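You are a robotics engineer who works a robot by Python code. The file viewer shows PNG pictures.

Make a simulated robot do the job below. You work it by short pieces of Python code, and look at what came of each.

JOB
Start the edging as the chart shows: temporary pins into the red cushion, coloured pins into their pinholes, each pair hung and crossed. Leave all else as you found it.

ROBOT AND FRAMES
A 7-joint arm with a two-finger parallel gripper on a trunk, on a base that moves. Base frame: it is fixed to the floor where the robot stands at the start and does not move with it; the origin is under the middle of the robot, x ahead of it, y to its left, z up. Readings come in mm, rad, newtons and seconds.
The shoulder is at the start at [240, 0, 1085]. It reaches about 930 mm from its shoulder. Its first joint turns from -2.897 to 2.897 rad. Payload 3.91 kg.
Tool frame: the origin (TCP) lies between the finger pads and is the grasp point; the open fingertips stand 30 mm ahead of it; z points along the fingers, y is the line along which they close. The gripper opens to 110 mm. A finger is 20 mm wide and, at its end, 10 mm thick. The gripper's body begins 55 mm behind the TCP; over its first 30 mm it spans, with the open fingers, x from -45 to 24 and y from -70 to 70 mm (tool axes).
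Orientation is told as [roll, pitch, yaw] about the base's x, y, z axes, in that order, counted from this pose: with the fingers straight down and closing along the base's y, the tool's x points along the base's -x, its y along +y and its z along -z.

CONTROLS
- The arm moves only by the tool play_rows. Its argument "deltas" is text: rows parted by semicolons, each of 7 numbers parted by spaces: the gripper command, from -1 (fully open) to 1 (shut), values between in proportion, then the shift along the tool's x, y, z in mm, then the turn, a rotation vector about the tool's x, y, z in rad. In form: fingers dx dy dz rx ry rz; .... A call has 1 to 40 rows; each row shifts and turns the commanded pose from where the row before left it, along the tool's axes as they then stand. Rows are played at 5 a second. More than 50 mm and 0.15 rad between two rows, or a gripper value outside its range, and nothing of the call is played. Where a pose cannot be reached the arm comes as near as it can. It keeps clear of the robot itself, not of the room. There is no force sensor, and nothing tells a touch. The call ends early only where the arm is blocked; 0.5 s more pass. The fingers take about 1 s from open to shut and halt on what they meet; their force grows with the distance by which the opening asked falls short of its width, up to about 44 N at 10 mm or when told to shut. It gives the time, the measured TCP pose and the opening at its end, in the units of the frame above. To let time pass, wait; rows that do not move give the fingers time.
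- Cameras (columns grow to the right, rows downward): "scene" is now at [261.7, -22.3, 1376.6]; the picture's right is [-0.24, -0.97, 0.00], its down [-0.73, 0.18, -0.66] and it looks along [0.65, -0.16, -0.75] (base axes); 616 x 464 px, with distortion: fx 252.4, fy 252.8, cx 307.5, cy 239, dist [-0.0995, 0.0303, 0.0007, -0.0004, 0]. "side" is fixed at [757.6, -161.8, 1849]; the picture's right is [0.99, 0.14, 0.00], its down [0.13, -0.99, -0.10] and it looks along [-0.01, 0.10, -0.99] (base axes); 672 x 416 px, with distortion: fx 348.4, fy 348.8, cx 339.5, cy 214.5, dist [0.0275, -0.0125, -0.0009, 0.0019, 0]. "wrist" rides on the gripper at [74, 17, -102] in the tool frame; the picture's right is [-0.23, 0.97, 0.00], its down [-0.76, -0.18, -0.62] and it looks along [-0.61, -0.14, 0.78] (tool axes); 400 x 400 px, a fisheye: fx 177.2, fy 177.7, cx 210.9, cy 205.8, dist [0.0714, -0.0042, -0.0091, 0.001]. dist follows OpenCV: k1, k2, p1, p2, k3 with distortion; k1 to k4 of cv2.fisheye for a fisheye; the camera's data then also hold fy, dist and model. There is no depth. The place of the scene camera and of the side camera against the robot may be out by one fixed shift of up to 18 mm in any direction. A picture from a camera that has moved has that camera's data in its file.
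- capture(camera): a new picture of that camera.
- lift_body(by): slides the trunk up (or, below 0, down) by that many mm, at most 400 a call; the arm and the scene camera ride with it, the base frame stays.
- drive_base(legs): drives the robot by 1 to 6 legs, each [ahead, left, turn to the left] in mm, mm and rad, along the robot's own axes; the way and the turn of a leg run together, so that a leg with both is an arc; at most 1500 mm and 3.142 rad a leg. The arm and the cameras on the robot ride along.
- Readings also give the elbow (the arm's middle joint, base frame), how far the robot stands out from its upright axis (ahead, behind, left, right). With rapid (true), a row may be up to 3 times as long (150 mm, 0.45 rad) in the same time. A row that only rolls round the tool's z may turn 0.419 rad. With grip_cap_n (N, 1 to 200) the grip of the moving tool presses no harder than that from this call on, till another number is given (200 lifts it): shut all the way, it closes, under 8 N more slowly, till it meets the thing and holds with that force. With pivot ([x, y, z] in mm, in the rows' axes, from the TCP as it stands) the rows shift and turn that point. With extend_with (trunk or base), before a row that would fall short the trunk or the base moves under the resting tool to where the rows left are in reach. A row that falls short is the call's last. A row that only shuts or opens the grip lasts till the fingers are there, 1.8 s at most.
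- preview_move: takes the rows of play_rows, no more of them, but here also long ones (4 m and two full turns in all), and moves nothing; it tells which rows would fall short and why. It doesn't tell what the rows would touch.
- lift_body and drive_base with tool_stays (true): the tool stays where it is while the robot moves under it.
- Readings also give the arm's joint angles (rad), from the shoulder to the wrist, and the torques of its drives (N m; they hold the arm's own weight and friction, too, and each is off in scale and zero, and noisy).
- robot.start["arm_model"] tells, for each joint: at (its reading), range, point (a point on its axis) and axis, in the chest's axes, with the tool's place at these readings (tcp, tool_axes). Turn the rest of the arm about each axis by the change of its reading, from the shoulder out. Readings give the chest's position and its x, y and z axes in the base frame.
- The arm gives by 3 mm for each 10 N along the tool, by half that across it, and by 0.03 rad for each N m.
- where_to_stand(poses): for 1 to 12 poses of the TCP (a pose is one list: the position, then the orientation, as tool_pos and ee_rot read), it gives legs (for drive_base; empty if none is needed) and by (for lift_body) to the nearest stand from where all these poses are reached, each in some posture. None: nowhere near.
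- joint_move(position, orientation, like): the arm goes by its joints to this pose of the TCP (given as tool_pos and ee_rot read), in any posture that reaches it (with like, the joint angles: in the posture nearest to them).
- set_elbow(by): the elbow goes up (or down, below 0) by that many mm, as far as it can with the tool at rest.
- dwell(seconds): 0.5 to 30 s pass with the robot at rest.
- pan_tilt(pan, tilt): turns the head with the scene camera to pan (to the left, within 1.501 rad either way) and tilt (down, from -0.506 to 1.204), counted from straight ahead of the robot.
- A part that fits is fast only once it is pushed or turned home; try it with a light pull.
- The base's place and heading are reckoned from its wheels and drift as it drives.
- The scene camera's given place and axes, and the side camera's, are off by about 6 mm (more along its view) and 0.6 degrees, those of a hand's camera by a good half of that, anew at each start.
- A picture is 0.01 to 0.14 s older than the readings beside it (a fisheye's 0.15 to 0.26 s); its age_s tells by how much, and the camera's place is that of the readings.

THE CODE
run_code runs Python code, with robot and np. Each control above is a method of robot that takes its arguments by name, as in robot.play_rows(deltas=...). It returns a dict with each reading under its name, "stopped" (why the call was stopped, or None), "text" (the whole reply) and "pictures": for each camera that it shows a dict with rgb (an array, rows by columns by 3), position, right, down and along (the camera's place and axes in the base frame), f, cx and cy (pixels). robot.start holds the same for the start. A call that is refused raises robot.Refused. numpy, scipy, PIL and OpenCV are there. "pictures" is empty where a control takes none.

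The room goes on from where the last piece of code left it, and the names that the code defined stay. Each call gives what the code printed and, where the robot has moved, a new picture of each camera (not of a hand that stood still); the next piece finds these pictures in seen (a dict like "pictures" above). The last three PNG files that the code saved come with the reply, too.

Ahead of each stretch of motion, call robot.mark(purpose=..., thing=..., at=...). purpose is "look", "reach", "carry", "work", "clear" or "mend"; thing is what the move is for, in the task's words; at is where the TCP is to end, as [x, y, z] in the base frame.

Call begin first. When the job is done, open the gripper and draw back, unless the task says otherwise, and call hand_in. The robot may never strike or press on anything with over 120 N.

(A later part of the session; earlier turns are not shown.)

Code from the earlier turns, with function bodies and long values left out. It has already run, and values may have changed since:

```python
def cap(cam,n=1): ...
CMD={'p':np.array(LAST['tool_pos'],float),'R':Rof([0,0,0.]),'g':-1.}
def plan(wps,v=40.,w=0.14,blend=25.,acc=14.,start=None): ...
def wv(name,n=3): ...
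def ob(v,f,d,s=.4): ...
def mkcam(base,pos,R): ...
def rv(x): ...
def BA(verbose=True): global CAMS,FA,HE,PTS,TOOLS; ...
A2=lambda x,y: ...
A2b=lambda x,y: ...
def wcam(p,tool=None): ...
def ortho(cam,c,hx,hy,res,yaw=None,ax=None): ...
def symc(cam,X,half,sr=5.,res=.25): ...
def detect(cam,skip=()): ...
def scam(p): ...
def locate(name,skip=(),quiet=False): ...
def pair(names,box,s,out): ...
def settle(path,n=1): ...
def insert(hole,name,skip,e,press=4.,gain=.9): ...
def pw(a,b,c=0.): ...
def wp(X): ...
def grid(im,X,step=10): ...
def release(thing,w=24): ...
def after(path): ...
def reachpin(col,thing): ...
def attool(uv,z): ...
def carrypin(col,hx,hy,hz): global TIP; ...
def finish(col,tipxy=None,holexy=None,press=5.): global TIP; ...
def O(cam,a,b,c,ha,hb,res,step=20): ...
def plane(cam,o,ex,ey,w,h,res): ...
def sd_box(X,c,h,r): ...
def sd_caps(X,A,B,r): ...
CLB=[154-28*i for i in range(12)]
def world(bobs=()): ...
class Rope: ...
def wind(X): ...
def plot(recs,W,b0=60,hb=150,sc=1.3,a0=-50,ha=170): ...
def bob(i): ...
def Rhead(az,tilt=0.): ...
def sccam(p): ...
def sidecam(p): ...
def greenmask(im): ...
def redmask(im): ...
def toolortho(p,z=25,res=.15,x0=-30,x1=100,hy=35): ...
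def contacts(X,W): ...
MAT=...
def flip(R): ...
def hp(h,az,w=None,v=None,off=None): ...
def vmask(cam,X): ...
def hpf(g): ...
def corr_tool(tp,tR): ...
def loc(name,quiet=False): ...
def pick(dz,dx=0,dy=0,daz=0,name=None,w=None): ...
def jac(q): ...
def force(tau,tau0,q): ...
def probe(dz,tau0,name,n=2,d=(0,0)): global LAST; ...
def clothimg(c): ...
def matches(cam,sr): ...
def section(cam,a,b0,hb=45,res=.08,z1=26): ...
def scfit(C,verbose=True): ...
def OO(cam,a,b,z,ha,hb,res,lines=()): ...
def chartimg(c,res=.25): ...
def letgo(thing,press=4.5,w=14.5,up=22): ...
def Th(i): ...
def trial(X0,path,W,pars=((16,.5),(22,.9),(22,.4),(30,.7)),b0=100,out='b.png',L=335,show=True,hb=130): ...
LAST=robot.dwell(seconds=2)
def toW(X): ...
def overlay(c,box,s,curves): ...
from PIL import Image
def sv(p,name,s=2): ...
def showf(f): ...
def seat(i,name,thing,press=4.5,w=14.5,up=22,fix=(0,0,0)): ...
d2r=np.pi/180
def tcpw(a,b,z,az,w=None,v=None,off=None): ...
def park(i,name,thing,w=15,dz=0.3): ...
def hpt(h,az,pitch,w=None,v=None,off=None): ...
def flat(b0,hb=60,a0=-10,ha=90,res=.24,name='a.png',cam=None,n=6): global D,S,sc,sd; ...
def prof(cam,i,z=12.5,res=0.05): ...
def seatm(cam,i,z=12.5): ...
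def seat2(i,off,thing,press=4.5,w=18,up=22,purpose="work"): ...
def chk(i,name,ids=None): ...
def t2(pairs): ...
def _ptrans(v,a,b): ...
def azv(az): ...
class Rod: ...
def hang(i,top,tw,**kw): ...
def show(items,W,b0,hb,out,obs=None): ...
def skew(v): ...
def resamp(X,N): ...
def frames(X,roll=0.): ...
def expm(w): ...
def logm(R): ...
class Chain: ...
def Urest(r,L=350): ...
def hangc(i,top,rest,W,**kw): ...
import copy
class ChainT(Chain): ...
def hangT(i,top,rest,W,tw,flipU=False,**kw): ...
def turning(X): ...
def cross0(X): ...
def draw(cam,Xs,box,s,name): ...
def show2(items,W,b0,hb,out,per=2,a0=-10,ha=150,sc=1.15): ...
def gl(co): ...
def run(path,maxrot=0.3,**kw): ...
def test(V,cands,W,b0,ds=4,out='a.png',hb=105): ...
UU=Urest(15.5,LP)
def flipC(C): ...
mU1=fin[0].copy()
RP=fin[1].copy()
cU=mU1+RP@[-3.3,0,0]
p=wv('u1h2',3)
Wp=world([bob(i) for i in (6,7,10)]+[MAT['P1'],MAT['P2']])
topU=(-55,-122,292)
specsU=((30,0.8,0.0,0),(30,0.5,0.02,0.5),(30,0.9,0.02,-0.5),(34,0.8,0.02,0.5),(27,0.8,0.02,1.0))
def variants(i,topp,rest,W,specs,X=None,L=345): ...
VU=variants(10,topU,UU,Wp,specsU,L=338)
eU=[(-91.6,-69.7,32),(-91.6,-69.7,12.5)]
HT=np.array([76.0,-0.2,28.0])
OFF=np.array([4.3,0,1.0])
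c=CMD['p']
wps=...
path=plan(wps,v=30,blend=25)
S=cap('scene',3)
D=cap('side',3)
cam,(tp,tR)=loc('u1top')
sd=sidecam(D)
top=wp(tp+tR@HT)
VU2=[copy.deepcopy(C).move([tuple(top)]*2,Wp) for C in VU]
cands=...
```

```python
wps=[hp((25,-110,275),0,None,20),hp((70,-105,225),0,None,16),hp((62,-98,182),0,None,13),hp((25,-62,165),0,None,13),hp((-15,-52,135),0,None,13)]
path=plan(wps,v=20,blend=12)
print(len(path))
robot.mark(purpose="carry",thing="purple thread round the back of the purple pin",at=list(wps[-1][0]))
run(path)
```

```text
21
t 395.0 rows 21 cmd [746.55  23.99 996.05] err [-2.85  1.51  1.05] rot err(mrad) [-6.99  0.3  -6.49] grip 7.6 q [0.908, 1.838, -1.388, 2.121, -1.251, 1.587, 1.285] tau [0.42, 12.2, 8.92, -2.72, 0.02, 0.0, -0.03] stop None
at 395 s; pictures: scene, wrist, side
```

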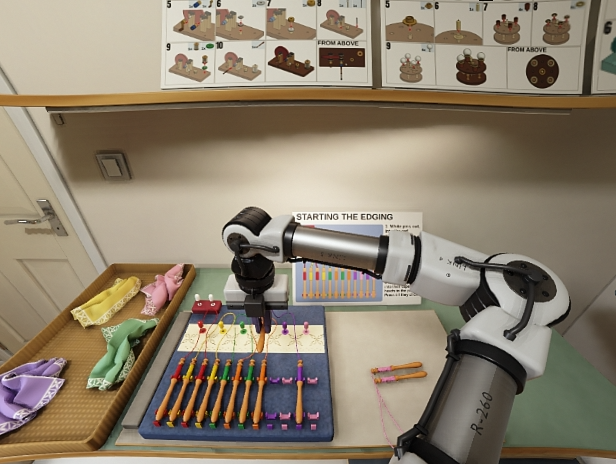

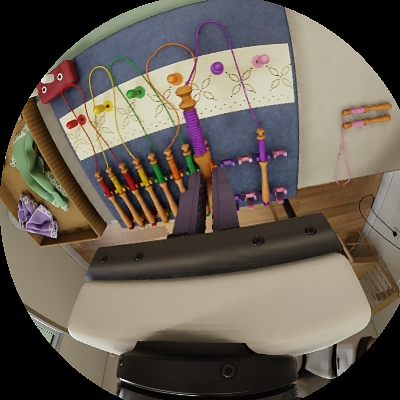

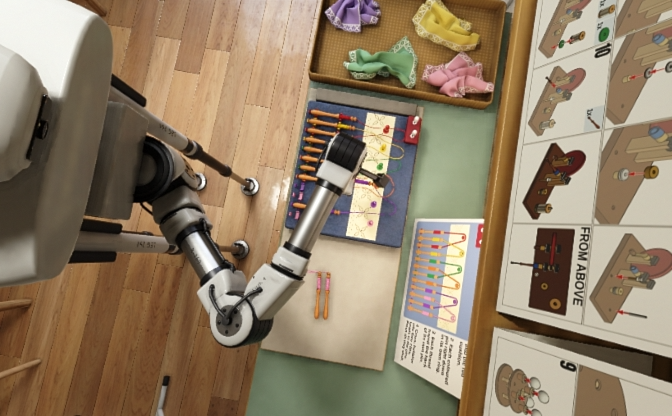

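```python
Wv=wv('u1mid',3); S=cap('scene',3); D=cap('side',3)
cam,(tp,tR)=loc('u1mid'); sc=scfit(S); sd=sidecam(D)
hm=wp(tp+tR@HT); print(hm)
VU3=[copy.deepcopy(C).move([(25,-110,275),(70,-105,225),(62,-98,182),(25,-62,165),tuple(hm),tuple(hm)],Wp,ds=5) for C in VU2[:4]]
draw(cam,[C.X for C in VU3],(130,0,290,170),5,'a.png'); draw(sc,[C.X for C in VU3],(240,280,330,380),9,'b.png'); draw(sd,[C.X for C in VU3],(335,170,415,235),11,'c.png')
```

```text
u1mid n 30 corr [ 1.33 -0.02 -0.36  3.57 -1.15 -1.66] rms 0.06 tcp(pillow) [-90.38 -52.67 162.7 ] rot-cmd [-3.42 -0.84 -8.15] act-cmd [ 4.9 -0.5  0.7]
[-14.36 -53.19 134.77]
at 395 s; pictures: a.png, b.png, c.png
```

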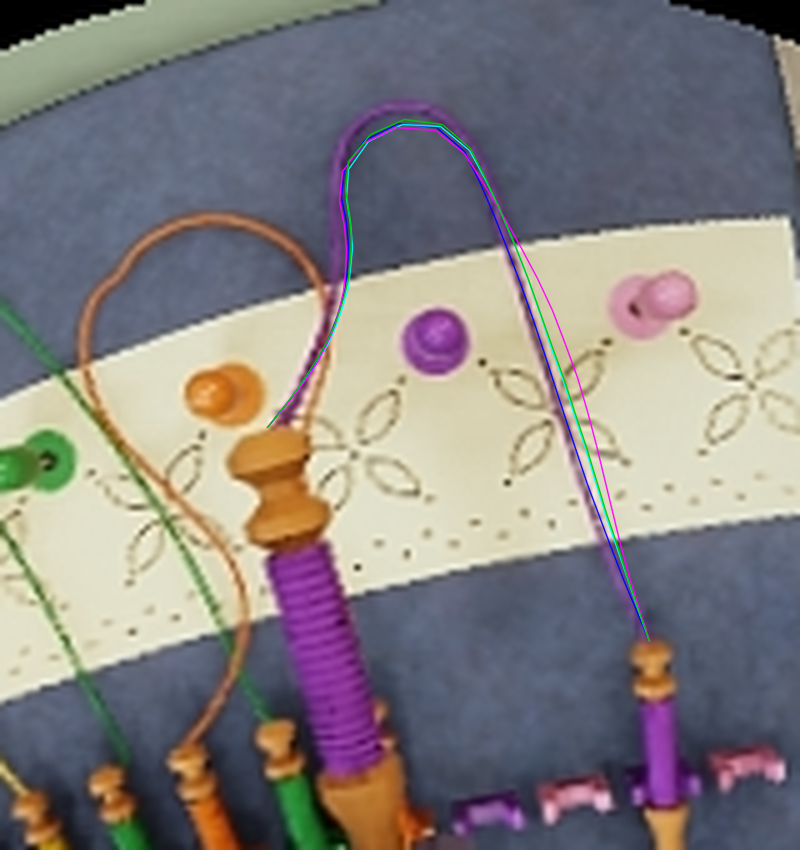

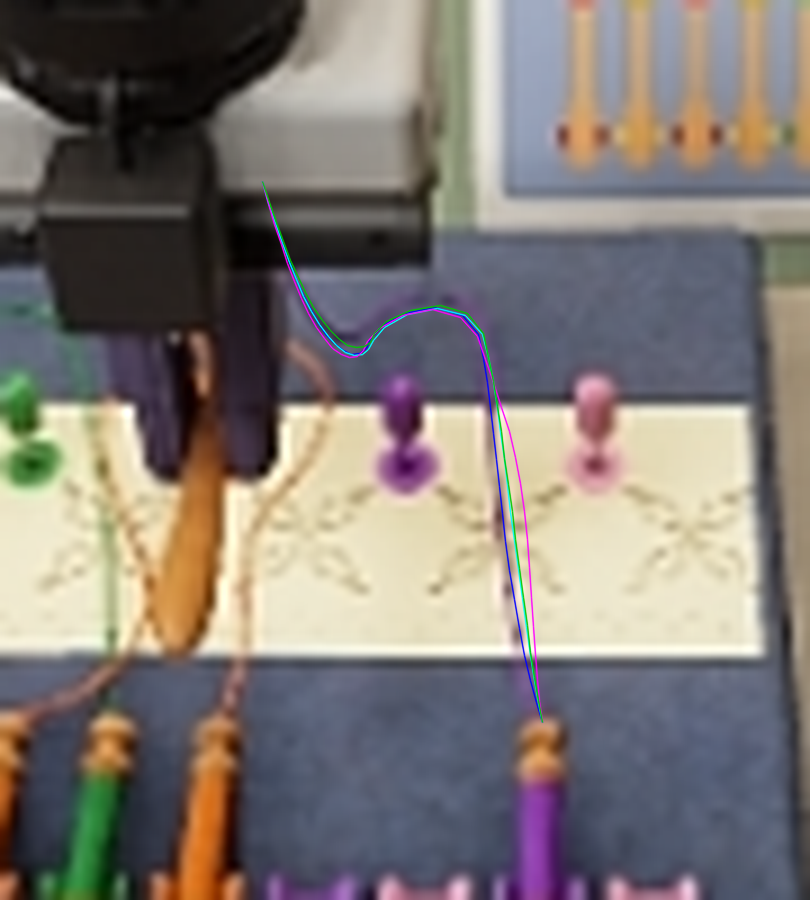

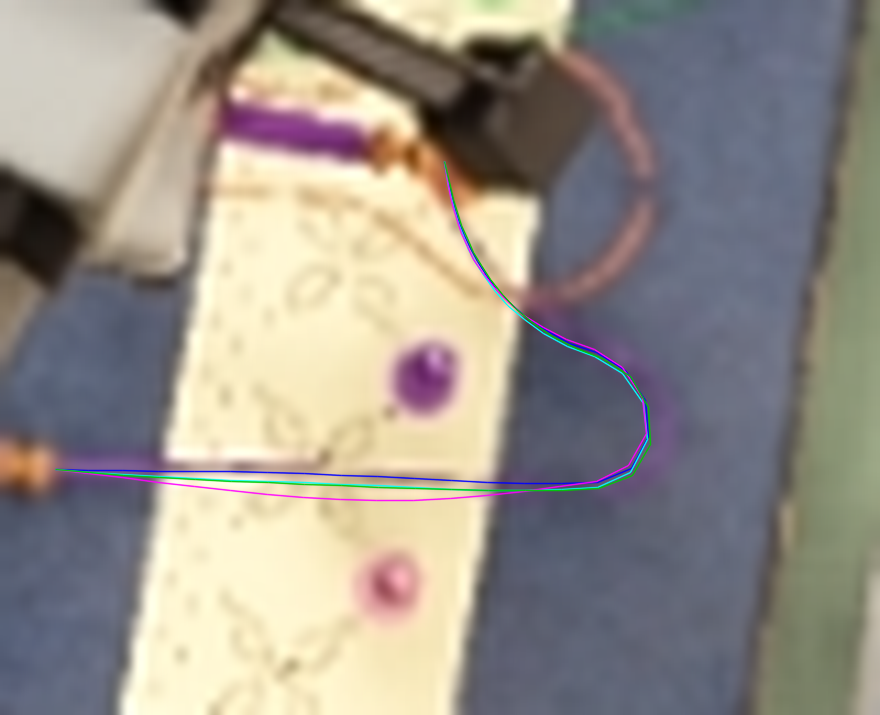

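```python
h0=Th(8)
wps=[hp((-40,-68,88),0,None,16),hp((-68,-71,49),0,None,16),hp((h0[0],h0[1],h0[2]+20),0,None,12,off=np.array([5.0,-0.6,0.8]))]
path=plan(wps,v=16,blend=12)
robot.mark(purpose="carry",thing="purple bobbin to its left-hand clip",at=list(wps[-1][0]-[0,0,20]))
run(settle(path,1))
p=wv('u8h')
cam,(tp,tR)=loc('u8h')
print(wp(tp+tR@HT), h0)
flat(-90,cam=cam)
Image.fromarray(toolortho(p,24.5)).save('b.png')
for j in (5,6,7,10): print(j,seatm(cam,j)[0])
```

```text
t 397.3 rows 11 cmd [668.61   9.89 893.75] err [-2.71  1.11  2.95] rot err(mrad) [-6.04 -0.74 -8.49] grip 7.6 q [1.012, 1.728, -1.58, 2.429, -1.477, 1.452, 1.456] tau [-0.23, 10.23, 7.55, -1.19, -0.07, -0.04, 0.01] stop None
u8h n 16 corr [ 2.06 -0.03 -0.25  1.2  -0.21 -0.38] rms 0.1 tcp(pillow) [-166.82  -70.19   62.41] rot-cmd [-4.84 -0.94 -8.87] act-cmd [ 5.77 -0.92  2.71]
[-90.79 -70.8   34.5 ] [-91.6 -69.7  12.5]
5 {'groove': np.float64(-99.99), 'head_b': np.float64(-0.02), 'body_b': np.float64(-0.13)}
6 {'groove': np.float64(-99.93), 'head_b': np.float64(0.09), 'body_b': np.float64(-0.21)}
7 {'groove': np.float64(-99.9), 'head_b': np.float64(0.04), 'body_b': np.float64(-0.31)}
10 {'groove': np.float64(-99.93), 'head_b': np.float64(0.53), 'body_b': np.float64(0.54)}
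at 397 s; pictures: scene, wrist, side, a.png, b.png
```

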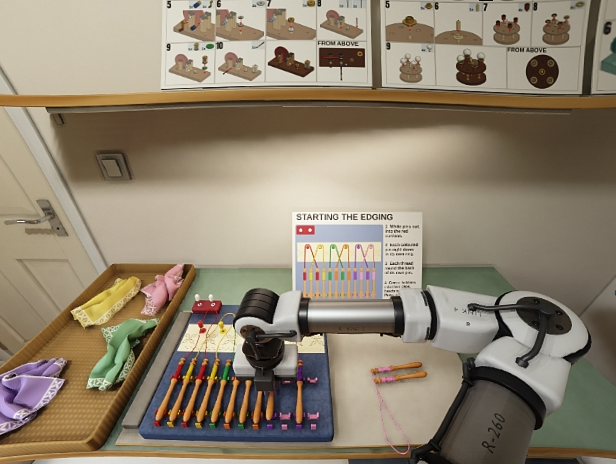

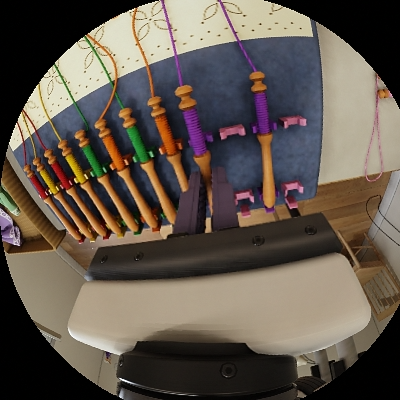

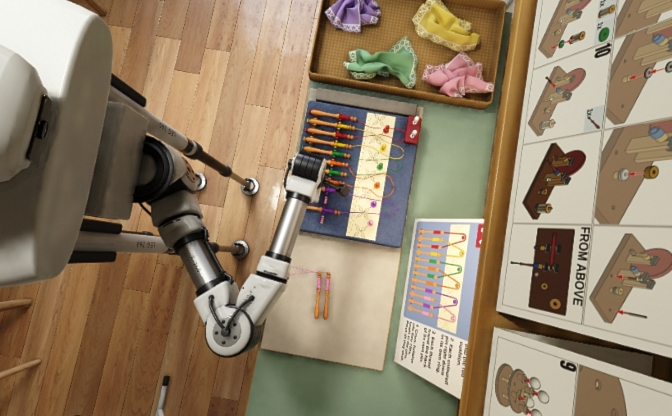

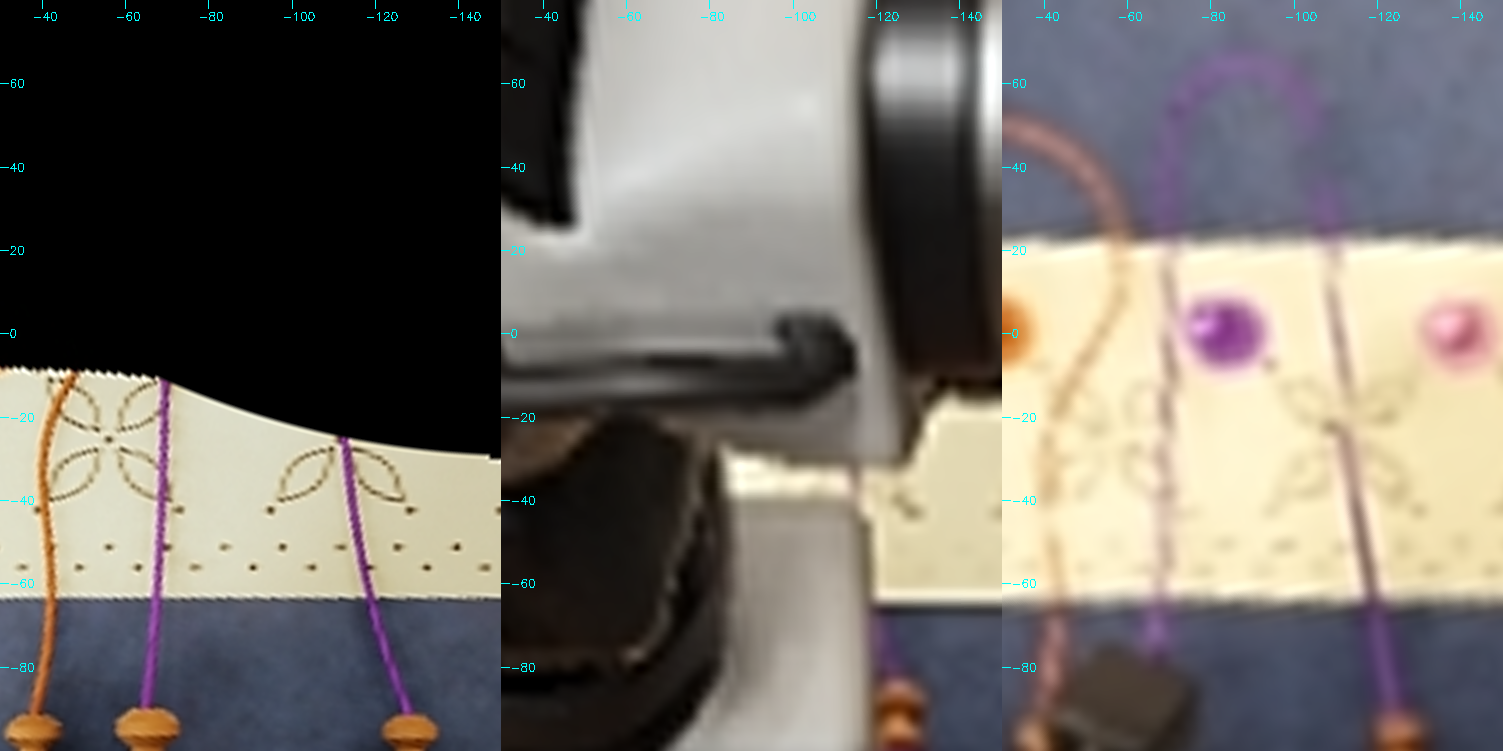

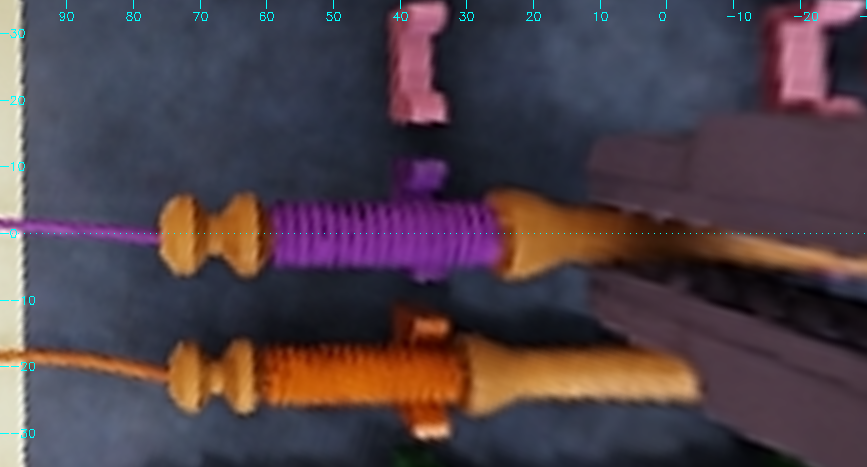

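```python
HT=np.array([76.1,-0.3,28.3])
CMDR=CMD['R'].copy()
def seat3(i,off,thing,dyaw=0.,press=4.5,w=18,up=22):
    R_=rv([0,0,dyaw])@CMD['R']
    m=pw(*Th(i))-Rhead(0)@HT-np.array(off)
    print('shift',m-CMD['p'])
    robot.mark(purpose="work",thing=thing+" pressed into its clip",at=list(m+off))
    run([(m+[0,0,13],R_,1.0),(m+[0,0,6],R_,1.0),(m+[0,0,1],R_,1.0),(m-[0,0,2.5],R_,1.0),(m-[0,0,press],R_,1.0)])
    letgo(thing,press=press,w=w,up=up)
seat3(8,np.array([5.4,-0.6,2.5]),'purple bobbin',dyaw=0.005)
cam=chk(8,'u8s',[6,7,8,10])
D=cap('side',12); S=cap('scene',12); sc=scfit(S); sd=sidecam(D)
Image.fromarray(np.hstack([np.asarray(O(c_,-170,-350,-34,115,100,.28)) for c_ in (sc,sd)])).save('b.png')
```

```text
shift [ -0.5  -0.1 -21.4]
t 398.5 rows 5 cmd [668.11   9.8  867.85] err [-2.81  0.4   7.75] rot err(mrad) [-7.18 -4.74 -5.51] grip 7.6 q [1.004, 1.707, -1.642, 2.428, -1.541, 1.428, 1.456] tau [-2.2, 7.71, 2.44, 1.0, 0.77, -0.91, -0.03] stop None
t 399.9 rows 5 cmd [668.11   9.8  894.35] err [-2.51  1.2   2.05] rot err(mrad) [ 2.07  1.93 -4.49] grip 17.6 q [1.016, 1.73, -1.58, 2.426, -1.471, 1.445, 1.44] tau [-0.15, 10.28, 7.25, -1.41, -0.03, 0.04, -0.05] stop None
u8s n 14 corr [ 0.67  0.95 -3.44 -0.05  0.08 -1.04] rms 0.1 tcp(pillow) [-168.54  -69.25   58.9 ] rot-cmd [ 2.02  2.01 -5.53] act-cmd [ 4.59  0.18 -1.4 ]
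6 {'groove': -100.03, 'head_b': 0.11, 'body_b': -0.16}
7 {'groove': -99.86, 'head_b': 0.11, 'body_b': -0.14}
8 {'groove': -99.99, 'head_b': 0.64, 'body_b': 0.66}
10 {'groove': -100.1, 'head_b': 0.63, 'body_b': 0.59}
at 400 s; pictures: scene, wrist, side, a.png, b.png
```

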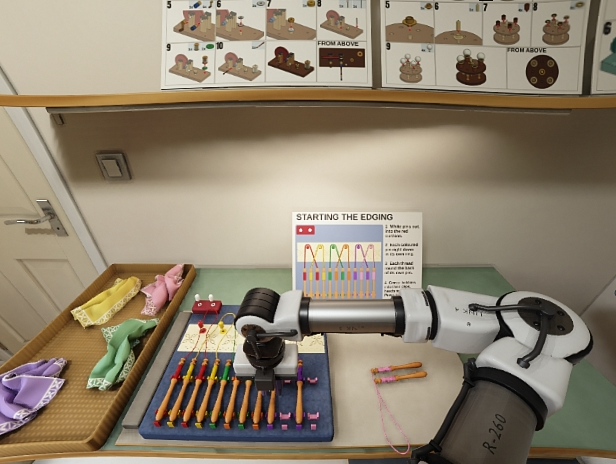

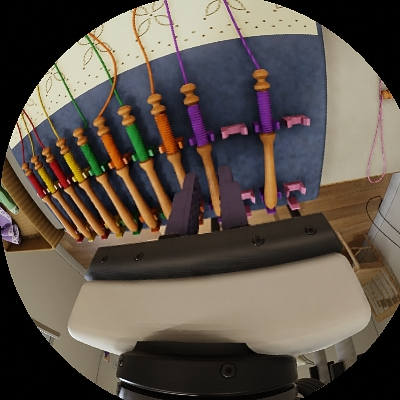

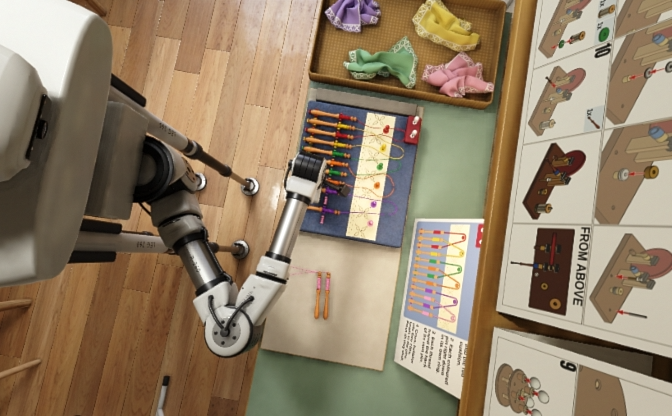

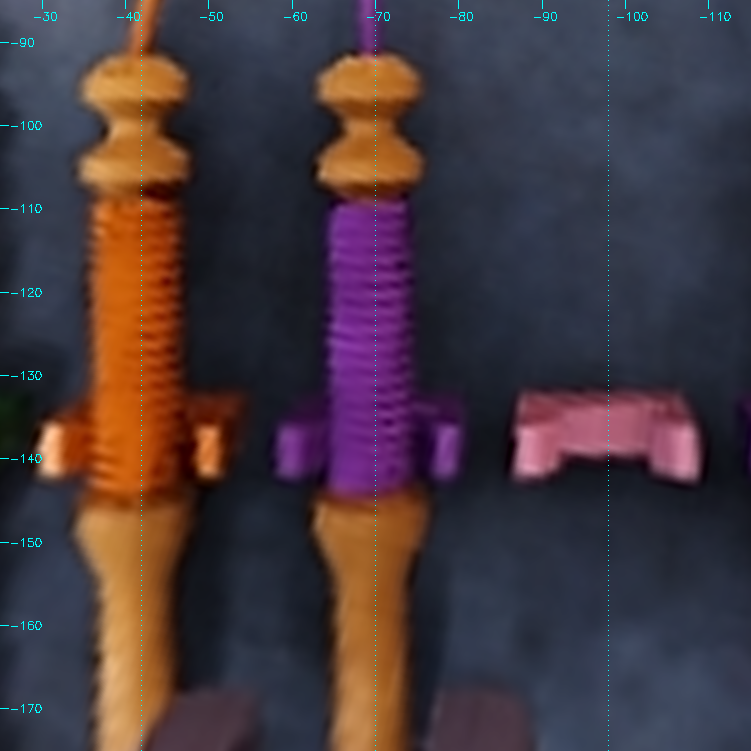

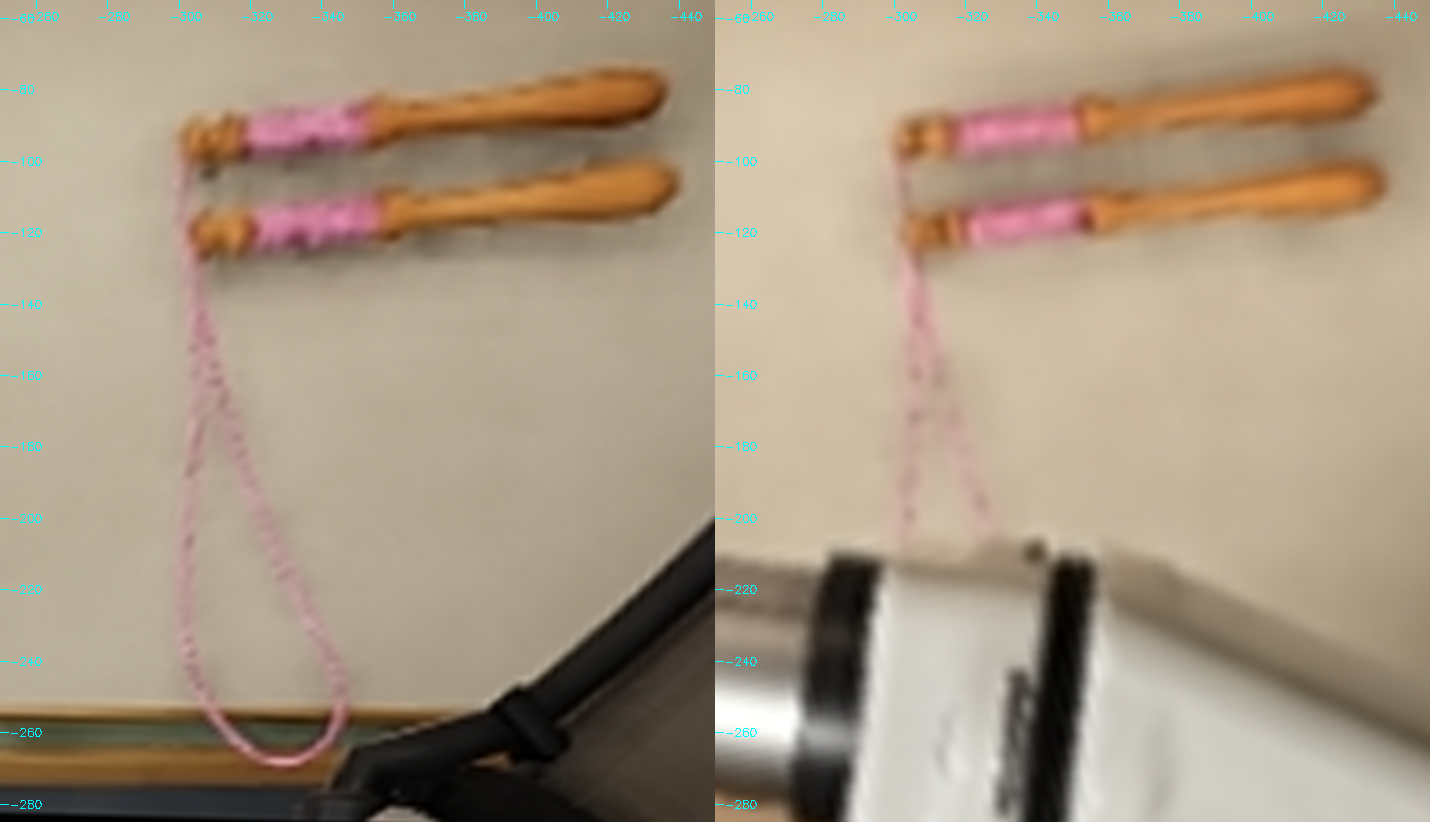

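```python
import inspect
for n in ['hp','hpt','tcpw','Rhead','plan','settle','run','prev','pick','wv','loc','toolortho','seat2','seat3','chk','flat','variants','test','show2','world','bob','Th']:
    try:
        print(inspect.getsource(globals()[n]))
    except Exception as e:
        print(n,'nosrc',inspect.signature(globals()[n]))
print(specsU)
```

```text
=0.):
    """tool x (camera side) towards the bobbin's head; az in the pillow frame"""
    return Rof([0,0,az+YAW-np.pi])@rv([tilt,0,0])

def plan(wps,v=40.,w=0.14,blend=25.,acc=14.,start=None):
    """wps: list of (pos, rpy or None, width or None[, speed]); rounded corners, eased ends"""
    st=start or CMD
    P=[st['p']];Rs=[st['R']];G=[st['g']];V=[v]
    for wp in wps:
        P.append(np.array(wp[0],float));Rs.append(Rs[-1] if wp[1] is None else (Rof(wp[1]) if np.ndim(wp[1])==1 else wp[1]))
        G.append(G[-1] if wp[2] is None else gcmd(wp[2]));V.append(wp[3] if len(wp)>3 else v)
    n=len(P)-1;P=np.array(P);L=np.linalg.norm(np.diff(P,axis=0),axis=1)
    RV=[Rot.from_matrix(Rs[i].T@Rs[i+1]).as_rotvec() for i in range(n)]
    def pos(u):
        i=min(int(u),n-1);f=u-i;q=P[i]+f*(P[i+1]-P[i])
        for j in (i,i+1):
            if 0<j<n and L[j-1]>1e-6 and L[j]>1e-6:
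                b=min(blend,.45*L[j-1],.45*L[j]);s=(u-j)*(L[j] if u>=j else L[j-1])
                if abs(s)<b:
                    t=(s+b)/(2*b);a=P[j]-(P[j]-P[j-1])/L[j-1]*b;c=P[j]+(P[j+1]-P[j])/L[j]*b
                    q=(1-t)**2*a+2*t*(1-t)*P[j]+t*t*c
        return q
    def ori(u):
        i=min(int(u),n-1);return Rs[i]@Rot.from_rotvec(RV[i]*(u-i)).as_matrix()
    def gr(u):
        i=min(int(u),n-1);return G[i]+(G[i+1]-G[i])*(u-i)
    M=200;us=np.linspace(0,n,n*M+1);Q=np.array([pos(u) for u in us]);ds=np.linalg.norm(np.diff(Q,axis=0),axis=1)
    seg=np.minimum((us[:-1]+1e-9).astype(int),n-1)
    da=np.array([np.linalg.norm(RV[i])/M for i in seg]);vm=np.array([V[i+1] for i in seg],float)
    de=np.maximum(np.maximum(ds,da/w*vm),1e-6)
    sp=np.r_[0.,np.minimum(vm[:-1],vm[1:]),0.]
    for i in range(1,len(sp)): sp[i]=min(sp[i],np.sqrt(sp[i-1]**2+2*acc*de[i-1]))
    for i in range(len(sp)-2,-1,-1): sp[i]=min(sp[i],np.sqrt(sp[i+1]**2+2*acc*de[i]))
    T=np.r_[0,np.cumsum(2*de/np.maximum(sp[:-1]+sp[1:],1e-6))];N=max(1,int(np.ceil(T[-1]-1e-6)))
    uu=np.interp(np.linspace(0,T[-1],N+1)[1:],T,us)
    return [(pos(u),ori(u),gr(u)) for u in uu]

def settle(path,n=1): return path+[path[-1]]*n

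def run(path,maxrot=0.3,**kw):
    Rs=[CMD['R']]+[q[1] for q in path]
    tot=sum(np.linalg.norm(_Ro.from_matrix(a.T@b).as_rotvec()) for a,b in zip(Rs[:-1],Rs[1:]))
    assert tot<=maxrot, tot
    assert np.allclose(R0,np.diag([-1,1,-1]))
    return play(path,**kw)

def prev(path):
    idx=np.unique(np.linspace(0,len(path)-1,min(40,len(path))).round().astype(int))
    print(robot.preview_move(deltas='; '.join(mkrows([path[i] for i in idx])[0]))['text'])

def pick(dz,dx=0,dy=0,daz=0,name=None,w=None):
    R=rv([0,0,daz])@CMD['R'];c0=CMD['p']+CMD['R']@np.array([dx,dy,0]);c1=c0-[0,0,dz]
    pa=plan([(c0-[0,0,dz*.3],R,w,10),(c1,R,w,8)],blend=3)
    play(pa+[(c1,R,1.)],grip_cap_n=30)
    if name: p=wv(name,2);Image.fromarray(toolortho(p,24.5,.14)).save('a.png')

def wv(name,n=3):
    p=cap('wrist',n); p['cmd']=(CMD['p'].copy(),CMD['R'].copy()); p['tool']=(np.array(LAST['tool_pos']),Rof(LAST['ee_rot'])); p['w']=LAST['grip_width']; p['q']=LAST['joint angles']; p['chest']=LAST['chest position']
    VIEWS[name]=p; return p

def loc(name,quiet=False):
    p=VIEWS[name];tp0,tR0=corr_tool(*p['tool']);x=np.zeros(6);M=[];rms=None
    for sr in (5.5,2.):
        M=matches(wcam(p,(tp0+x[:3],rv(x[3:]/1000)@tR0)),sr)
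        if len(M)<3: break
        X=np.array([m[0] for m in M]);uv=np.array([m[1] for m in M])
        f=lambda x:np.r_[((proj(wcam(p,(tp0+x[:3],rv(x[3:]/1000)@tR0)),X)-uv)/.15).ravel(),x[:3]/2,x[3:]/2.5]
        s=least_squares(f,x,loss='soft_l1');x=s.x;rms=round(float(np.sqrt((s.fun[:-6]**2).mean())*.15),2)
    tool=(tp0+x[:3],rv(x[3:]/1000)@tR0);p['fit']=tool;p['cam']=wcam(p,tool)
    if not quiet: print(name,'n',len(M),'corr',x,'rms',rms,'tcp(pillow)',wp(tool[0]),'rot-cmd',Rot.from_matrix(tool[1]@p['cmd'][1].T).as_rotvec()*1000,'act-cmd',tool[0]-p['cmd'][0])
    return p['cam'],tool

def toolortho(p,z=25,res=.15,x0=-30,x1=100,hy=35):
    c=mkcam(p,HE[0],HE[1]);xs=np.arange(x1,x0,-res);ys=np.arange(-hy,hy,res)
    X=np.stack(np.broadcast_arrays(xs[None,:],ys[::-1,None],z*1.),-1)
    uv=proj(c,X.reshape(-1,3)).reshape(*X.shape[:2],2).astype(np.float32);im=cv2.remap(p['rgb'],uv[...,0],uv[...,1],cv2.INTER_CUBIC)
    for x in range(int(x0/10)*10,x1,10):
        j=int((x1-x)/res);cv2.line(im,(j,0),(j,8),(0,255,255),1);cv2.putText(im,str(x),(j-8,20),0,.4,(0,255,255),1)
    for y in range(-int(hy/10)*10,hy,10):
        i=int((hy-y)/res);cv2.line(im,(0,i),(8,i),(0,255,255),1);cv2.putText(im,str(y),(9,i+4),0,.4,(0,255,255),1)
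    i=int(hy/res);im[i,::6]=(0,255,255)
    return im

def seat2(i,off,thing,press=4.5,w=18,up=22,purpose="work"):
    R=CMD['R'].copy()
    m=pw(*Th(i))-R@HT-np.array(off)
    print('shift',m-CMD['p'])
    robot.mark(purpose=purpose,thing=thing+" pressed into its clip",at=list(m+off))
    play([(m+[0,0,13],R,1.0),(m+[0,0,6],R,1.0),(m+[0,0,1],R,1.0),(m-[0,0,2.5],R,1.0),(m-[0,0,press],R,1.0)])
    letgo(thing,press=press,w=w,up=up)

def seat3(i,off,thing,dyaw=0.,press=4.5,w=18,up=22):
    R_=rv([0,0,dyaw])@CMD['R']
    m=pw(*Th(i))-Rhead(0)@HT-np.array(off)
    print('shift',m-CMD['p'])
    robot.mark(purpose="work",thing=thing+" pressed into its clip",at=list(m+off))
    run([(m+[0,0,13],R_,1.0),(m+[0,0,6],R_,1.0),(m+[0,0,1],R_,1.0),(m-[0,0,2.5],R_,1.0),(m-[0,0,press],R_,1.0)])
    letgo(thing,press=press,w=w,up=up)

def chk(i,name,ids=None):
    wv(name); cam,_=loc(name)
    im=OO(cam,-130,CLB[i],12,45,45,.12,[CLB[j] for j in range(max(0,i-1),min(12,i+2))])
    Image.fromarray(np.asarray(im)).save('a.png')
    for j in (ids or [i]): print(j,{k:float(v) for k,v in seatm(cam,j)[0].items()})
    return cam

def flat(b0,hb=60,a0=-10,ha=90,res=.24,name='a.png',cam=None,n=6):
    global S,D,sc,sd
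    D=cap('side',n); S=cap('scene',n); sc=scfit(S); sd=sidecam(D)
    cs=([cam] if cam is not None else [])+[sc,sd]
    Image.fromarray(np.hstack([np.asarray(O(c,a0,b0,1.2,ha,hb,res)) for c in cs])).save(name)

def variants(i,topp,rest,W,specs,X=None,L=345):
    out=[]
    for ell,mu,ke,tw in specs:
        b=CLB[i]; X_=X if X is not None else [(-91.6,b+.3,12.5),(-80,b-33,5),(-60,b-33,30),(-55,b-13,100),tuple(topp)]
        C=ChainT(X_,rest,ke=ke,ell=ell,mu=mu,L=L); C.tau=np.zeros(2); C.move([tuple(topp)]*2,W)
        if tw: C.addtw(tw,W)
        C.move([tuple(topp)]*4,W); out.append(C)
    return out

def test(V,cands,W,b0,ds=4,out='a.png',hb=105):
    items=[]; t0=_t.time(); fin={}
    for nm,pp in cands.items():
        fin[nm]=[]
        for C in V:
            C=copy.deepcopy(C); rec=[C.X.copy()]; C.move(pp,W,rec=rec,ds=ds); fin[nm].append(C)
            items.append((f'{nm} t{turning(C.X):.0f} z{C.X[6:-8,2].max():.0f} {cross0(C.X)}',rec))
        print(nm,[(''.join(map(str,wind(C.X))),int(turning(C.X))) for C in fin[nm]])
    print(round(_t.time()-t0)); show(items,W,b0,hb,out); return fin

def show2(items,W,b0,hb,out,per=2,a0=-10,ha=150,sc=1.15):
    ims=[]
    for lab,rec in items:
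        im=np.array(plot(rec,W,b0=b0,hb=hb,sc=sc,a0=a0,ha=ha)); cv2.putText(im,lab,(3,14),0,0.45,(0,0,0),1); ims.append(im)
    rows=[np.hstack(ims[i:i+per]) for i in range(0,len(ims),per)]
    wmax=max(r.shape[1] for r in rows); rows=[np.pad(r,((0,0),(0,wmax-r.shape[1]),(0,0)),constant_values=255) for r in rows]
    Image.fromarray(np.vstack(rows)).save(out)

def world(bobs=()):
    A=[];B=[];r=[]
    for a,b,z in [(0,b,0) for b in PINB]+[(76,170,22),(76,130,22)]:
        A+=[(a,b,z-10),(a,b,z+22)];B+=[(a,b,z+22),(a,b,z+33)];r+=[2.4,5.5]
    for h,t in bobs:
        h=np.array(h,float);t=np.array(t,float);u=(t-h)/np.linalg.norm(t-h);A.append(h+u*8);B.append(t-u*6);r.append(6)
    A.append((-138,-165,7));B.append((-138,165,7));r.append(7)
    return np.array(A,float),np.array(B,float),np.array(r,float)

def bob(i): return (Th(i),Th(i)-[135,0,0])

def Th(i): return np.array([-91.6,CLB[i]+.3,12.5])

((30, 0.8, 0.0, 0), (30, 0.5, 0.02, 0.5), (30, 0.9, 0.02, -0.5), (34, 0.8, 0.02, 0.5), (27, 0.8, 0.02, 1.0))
at 400 s; pictures: none, as the robot has not moved
```

```python
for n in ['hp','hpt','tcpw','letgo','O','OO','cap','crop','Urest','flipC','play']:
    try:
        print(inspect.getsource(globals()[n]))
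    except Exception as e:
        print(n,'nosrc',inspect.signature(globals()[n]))
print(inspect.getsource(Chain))
print(MAT, HT, OFF, CMD['p'], wp(CMD['p']))
D=cap('side',6); S=cap('scene',6); sc=scfit(S); sd=sidecam(D)
Image.fromarray(D['rgb']).resize((1344,832),Image.LANCZOS).save('b.png')
Image.fromarray(S['rgb']).resize((1232,928),Image.LANCZOS).save('c.png')
```

```text
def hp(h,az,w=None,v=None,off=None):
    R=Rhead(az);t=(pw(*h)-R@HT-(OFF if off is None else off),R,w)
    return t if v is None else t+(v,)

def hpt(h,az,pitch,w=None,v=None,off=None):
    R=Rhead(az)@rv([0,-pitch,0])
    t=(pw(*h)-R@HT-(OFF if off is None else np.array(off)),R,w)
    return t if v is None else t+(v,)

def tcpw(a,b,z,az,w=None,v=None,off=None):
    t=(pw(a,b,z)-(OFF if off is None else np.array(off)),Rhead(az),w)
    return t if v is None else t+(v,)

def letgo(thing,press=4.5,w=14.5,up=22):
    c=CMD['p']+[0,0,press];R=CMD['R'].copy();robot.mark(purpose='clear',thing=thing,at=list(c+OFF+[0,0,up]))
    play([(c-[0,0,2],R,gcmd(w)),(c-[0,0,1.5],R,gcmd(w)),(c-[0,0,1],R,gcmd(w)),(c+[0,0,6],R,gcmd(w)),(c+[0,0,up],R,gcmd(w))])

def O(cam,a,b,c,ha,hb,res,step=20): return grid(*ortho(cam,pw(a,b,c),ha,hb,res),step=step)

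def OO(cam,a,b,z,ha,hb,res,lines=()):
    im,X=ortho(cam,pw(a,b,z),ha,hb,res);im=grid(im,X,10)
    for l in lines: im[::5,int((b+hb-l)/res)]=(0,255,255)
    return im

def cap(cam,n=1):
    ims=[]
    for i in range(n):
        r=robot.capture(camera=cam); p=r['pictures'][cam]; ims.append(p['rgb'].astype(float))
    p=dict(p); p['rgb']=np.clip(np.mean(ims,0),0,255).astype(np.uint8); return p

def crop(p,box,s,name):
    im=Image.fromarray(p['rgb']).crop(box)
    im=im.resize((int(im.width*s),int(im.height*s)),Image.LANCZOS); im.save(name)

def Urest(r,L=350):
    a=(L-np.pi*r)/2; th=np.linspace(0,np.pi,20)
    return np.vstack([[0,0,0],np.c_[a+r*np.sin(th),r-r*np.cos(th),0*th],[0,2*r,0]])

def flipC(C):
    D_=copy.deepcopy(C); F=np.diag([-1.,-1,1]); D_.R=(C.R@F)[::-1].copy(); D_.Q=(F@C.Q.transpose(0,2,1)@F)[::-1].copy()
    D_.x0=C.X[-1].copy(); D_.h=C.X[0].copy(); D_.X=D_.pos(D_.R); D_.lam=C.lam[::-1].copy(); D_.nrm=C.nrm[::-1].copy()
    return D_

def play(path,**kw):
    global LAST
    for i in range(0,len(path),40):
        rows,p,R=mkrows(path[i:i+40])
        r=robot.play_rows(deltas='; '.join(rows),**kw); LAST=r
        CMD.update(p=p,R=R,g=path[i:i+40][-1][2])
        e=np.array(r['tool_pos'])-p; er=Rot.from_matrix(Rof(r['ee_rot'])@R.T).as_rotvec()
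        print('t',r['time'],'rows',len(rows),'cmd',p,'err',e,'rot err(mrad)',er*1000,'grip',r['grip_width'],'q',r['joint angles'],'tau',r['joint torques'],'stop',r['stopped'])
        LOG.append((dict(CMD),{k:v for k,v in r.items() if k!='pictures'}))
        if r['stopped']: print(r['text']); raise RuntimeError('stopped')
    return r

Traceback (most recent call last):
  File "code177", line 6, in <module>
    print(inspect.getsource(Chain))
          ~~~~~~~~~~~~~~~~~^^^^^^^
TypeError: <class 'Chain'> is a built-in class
at 400 s; pictures: none, as the robot has not moved
```

```python
print(MAT, HT, OFF, CMD['p'], wp(CMD['p']))
D=cap('side',6); S=cap('scene',6); sc=scfit(S); sd=sidecam(D)
Image.fromarray(D['rgb']).resize((1344,832),Image.LANCZOS).save('b.png')
Image.fromarray(S['rgb']).resize((1232,928),Image.LANCZOS).save('c.png')
Image.fromarray(np.hstack([np.asarray(O(c,-160,-340,MAT if np.isscalar(MAT) else -35,130,120,.4)) for c in (sc,sd)])).save('a.png')
```

```text
{'G1': ((-128, -220, -31), (6, -220, -31)), 'G2': ((-128, -246, -31), (6, -246, -31)), 'Y1': ((-15, -410, -31), (-16, -275, -31)), 'Y2': ((-41, -410, -31), (-42, -275, -31)), 'P1': ((-94, -299, -31), (-82, -433, -31)), 'P2': ((-120, -301, -31), (-108, -435, -31)), 'PU1': ((-176, -547, -31), (-177, -411, -31)), 'PU2': ((-202, -547, -31), (-203, -411, -31)), 'O1': ((99, -514, -31), (-37, -509, -31)), 'O2': ((99, -541, -31), (-37, -535, -31))} [76.1 -0.3 28.3] [4.3 0.  1. ] [668.11   9.8  894.35] [-173.12  -69.61   60.3 ]
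at 400 s; pictures: b.png, c.png, a.png
```

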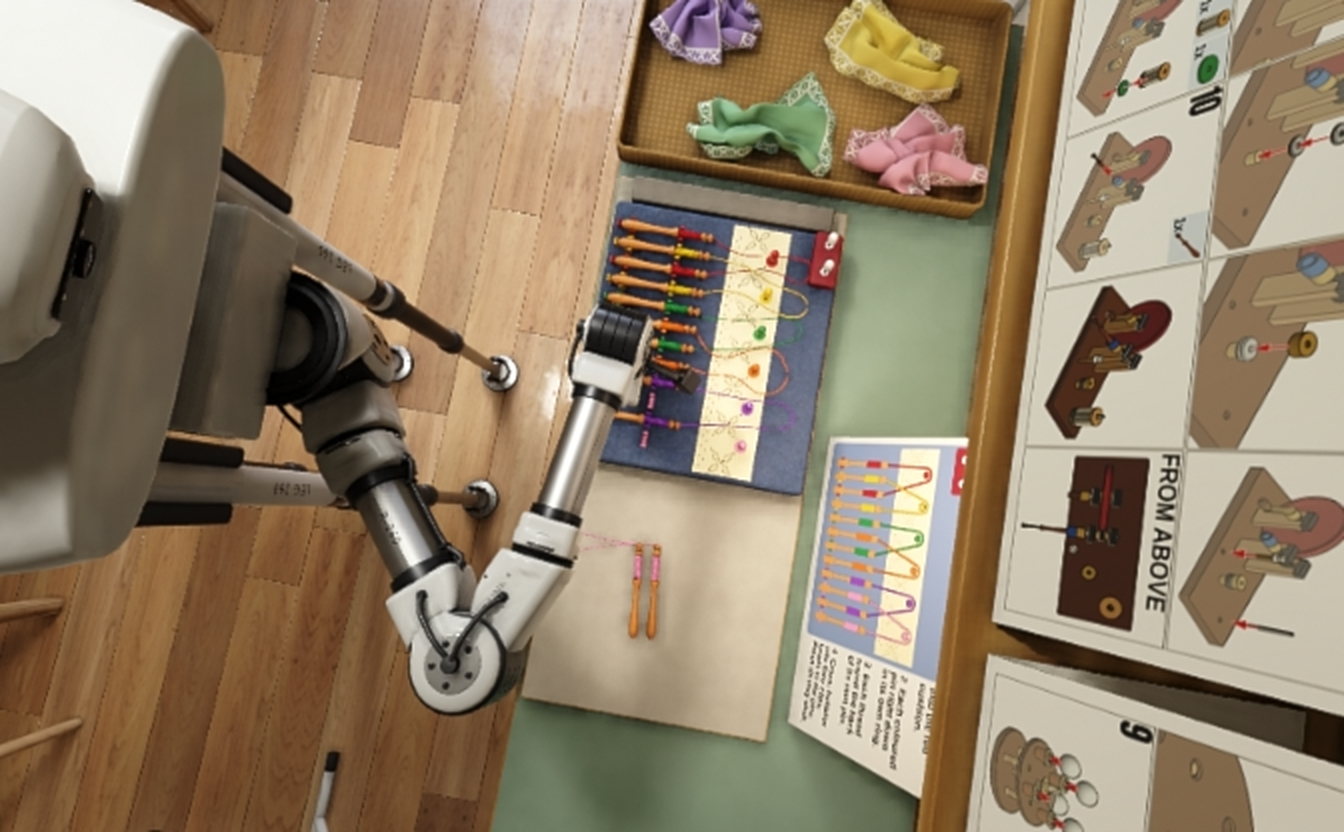

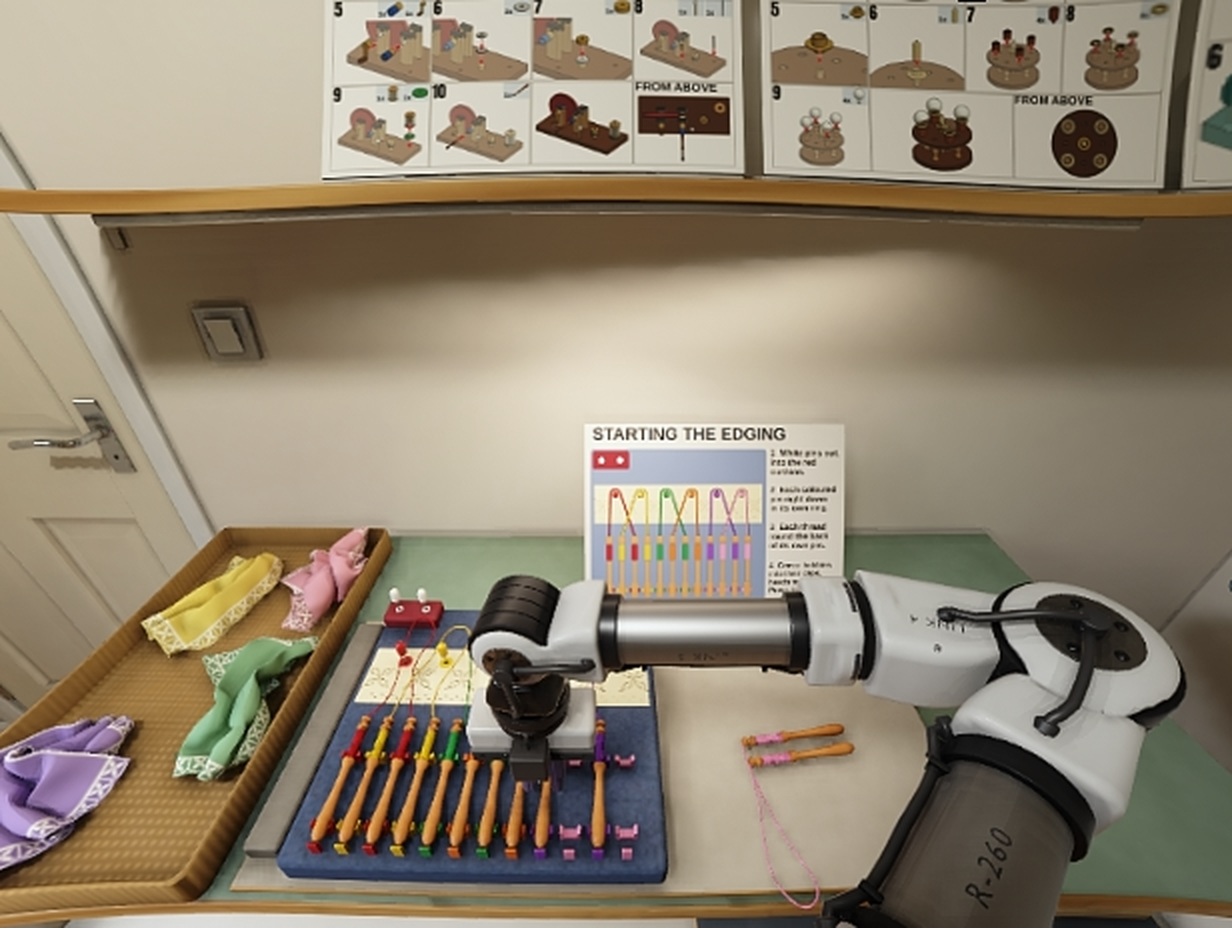

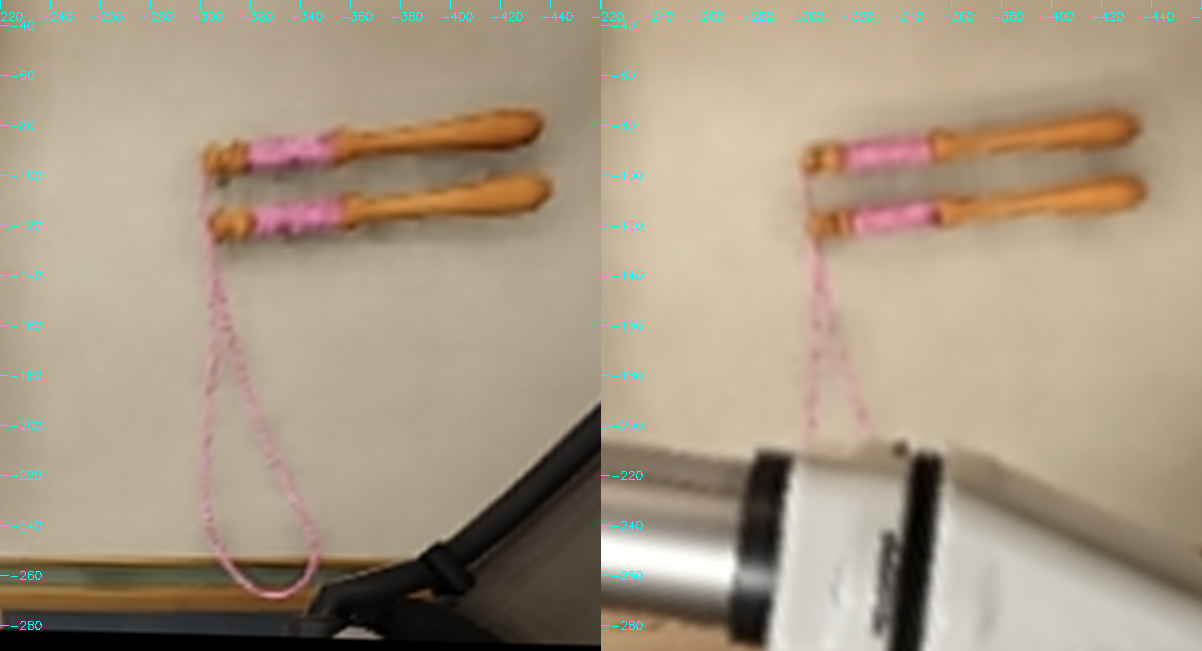

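```python
zt=-36.
PK1=np.array([(-94,-298.5,-31),(-120,-300,-35),(-150,-304,zt),(-180,-303,zt),(-210,-301,zt),(-238,-301,zt),(-254,-305.5,zt),(-264,-314,zt),(-268,-326,zt),(-264,-338,zt),(-255,-344.5,zt),(-243,-344.5,zt),(-210,-331.5,zt),(-180,-320,zt),(-150,-309,zt),(-120,-301,-31)],float)
print(np.linalg.norm(np.diff(PK1,axis=0),axis=1).sum())
from scipy.interpolate import splprep,splev
def smooth(X,s=3,n=80):
    tck,u=splprep(np.asarray(X,float).T,s=s,k=3); Y=np.array(splev(np.linspace(0,1,n),tck)).T; Y[0]=X[0];Y[-1]=X[-1]; return Y
PK1s=smooth(PK1)
PK2=PK1.copy(); PK2=np.vstack([[(-120,-301,-31)],PK1[2:-1],[(-120,-302,-35),(-94,-298.5,-31)]]); PK2s=smooth(PK2)
print(np.linalg.norm(np.diff(PK1s,axis=0),axis=1).sum(),np.linalg.norm(np.diff(PK2s,axis=0),axis=1).sum())
im=np.asarray(O(sc,-190,-320,-36,100,50,.18)); im2=np.asarray(O(sd,-190,-320,-36,100,50,.18))
Image.fromarray(np.hstack([im,im2])).save('a.png')
```

```text
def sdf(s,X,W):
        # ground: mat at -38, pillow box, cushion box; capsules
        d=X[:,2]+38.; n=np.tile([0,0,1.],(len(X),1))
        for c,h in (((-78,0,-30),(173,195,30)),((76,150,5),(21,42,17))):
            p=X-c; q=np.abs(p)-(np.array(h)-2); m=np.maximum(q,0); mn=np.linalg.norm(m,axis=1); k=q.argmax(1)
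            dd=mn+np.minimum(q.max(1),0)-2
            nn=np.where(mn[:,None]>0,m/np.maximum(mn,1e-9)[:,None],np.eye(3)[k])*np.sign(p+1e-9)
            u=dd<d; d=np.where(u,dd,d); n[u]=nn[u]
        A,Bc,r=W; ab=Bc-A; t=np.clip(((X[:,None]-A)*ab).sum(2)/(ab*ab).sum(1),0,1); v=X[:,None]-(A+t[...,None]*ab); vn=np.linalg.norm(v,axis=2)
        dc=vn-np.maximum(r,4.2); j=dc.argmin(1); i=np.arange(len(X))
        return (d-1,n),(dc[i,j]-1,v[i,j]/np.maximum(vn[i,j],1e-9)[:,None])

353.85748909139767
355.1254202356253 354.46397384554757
at 400 s; pictures: a.png
```

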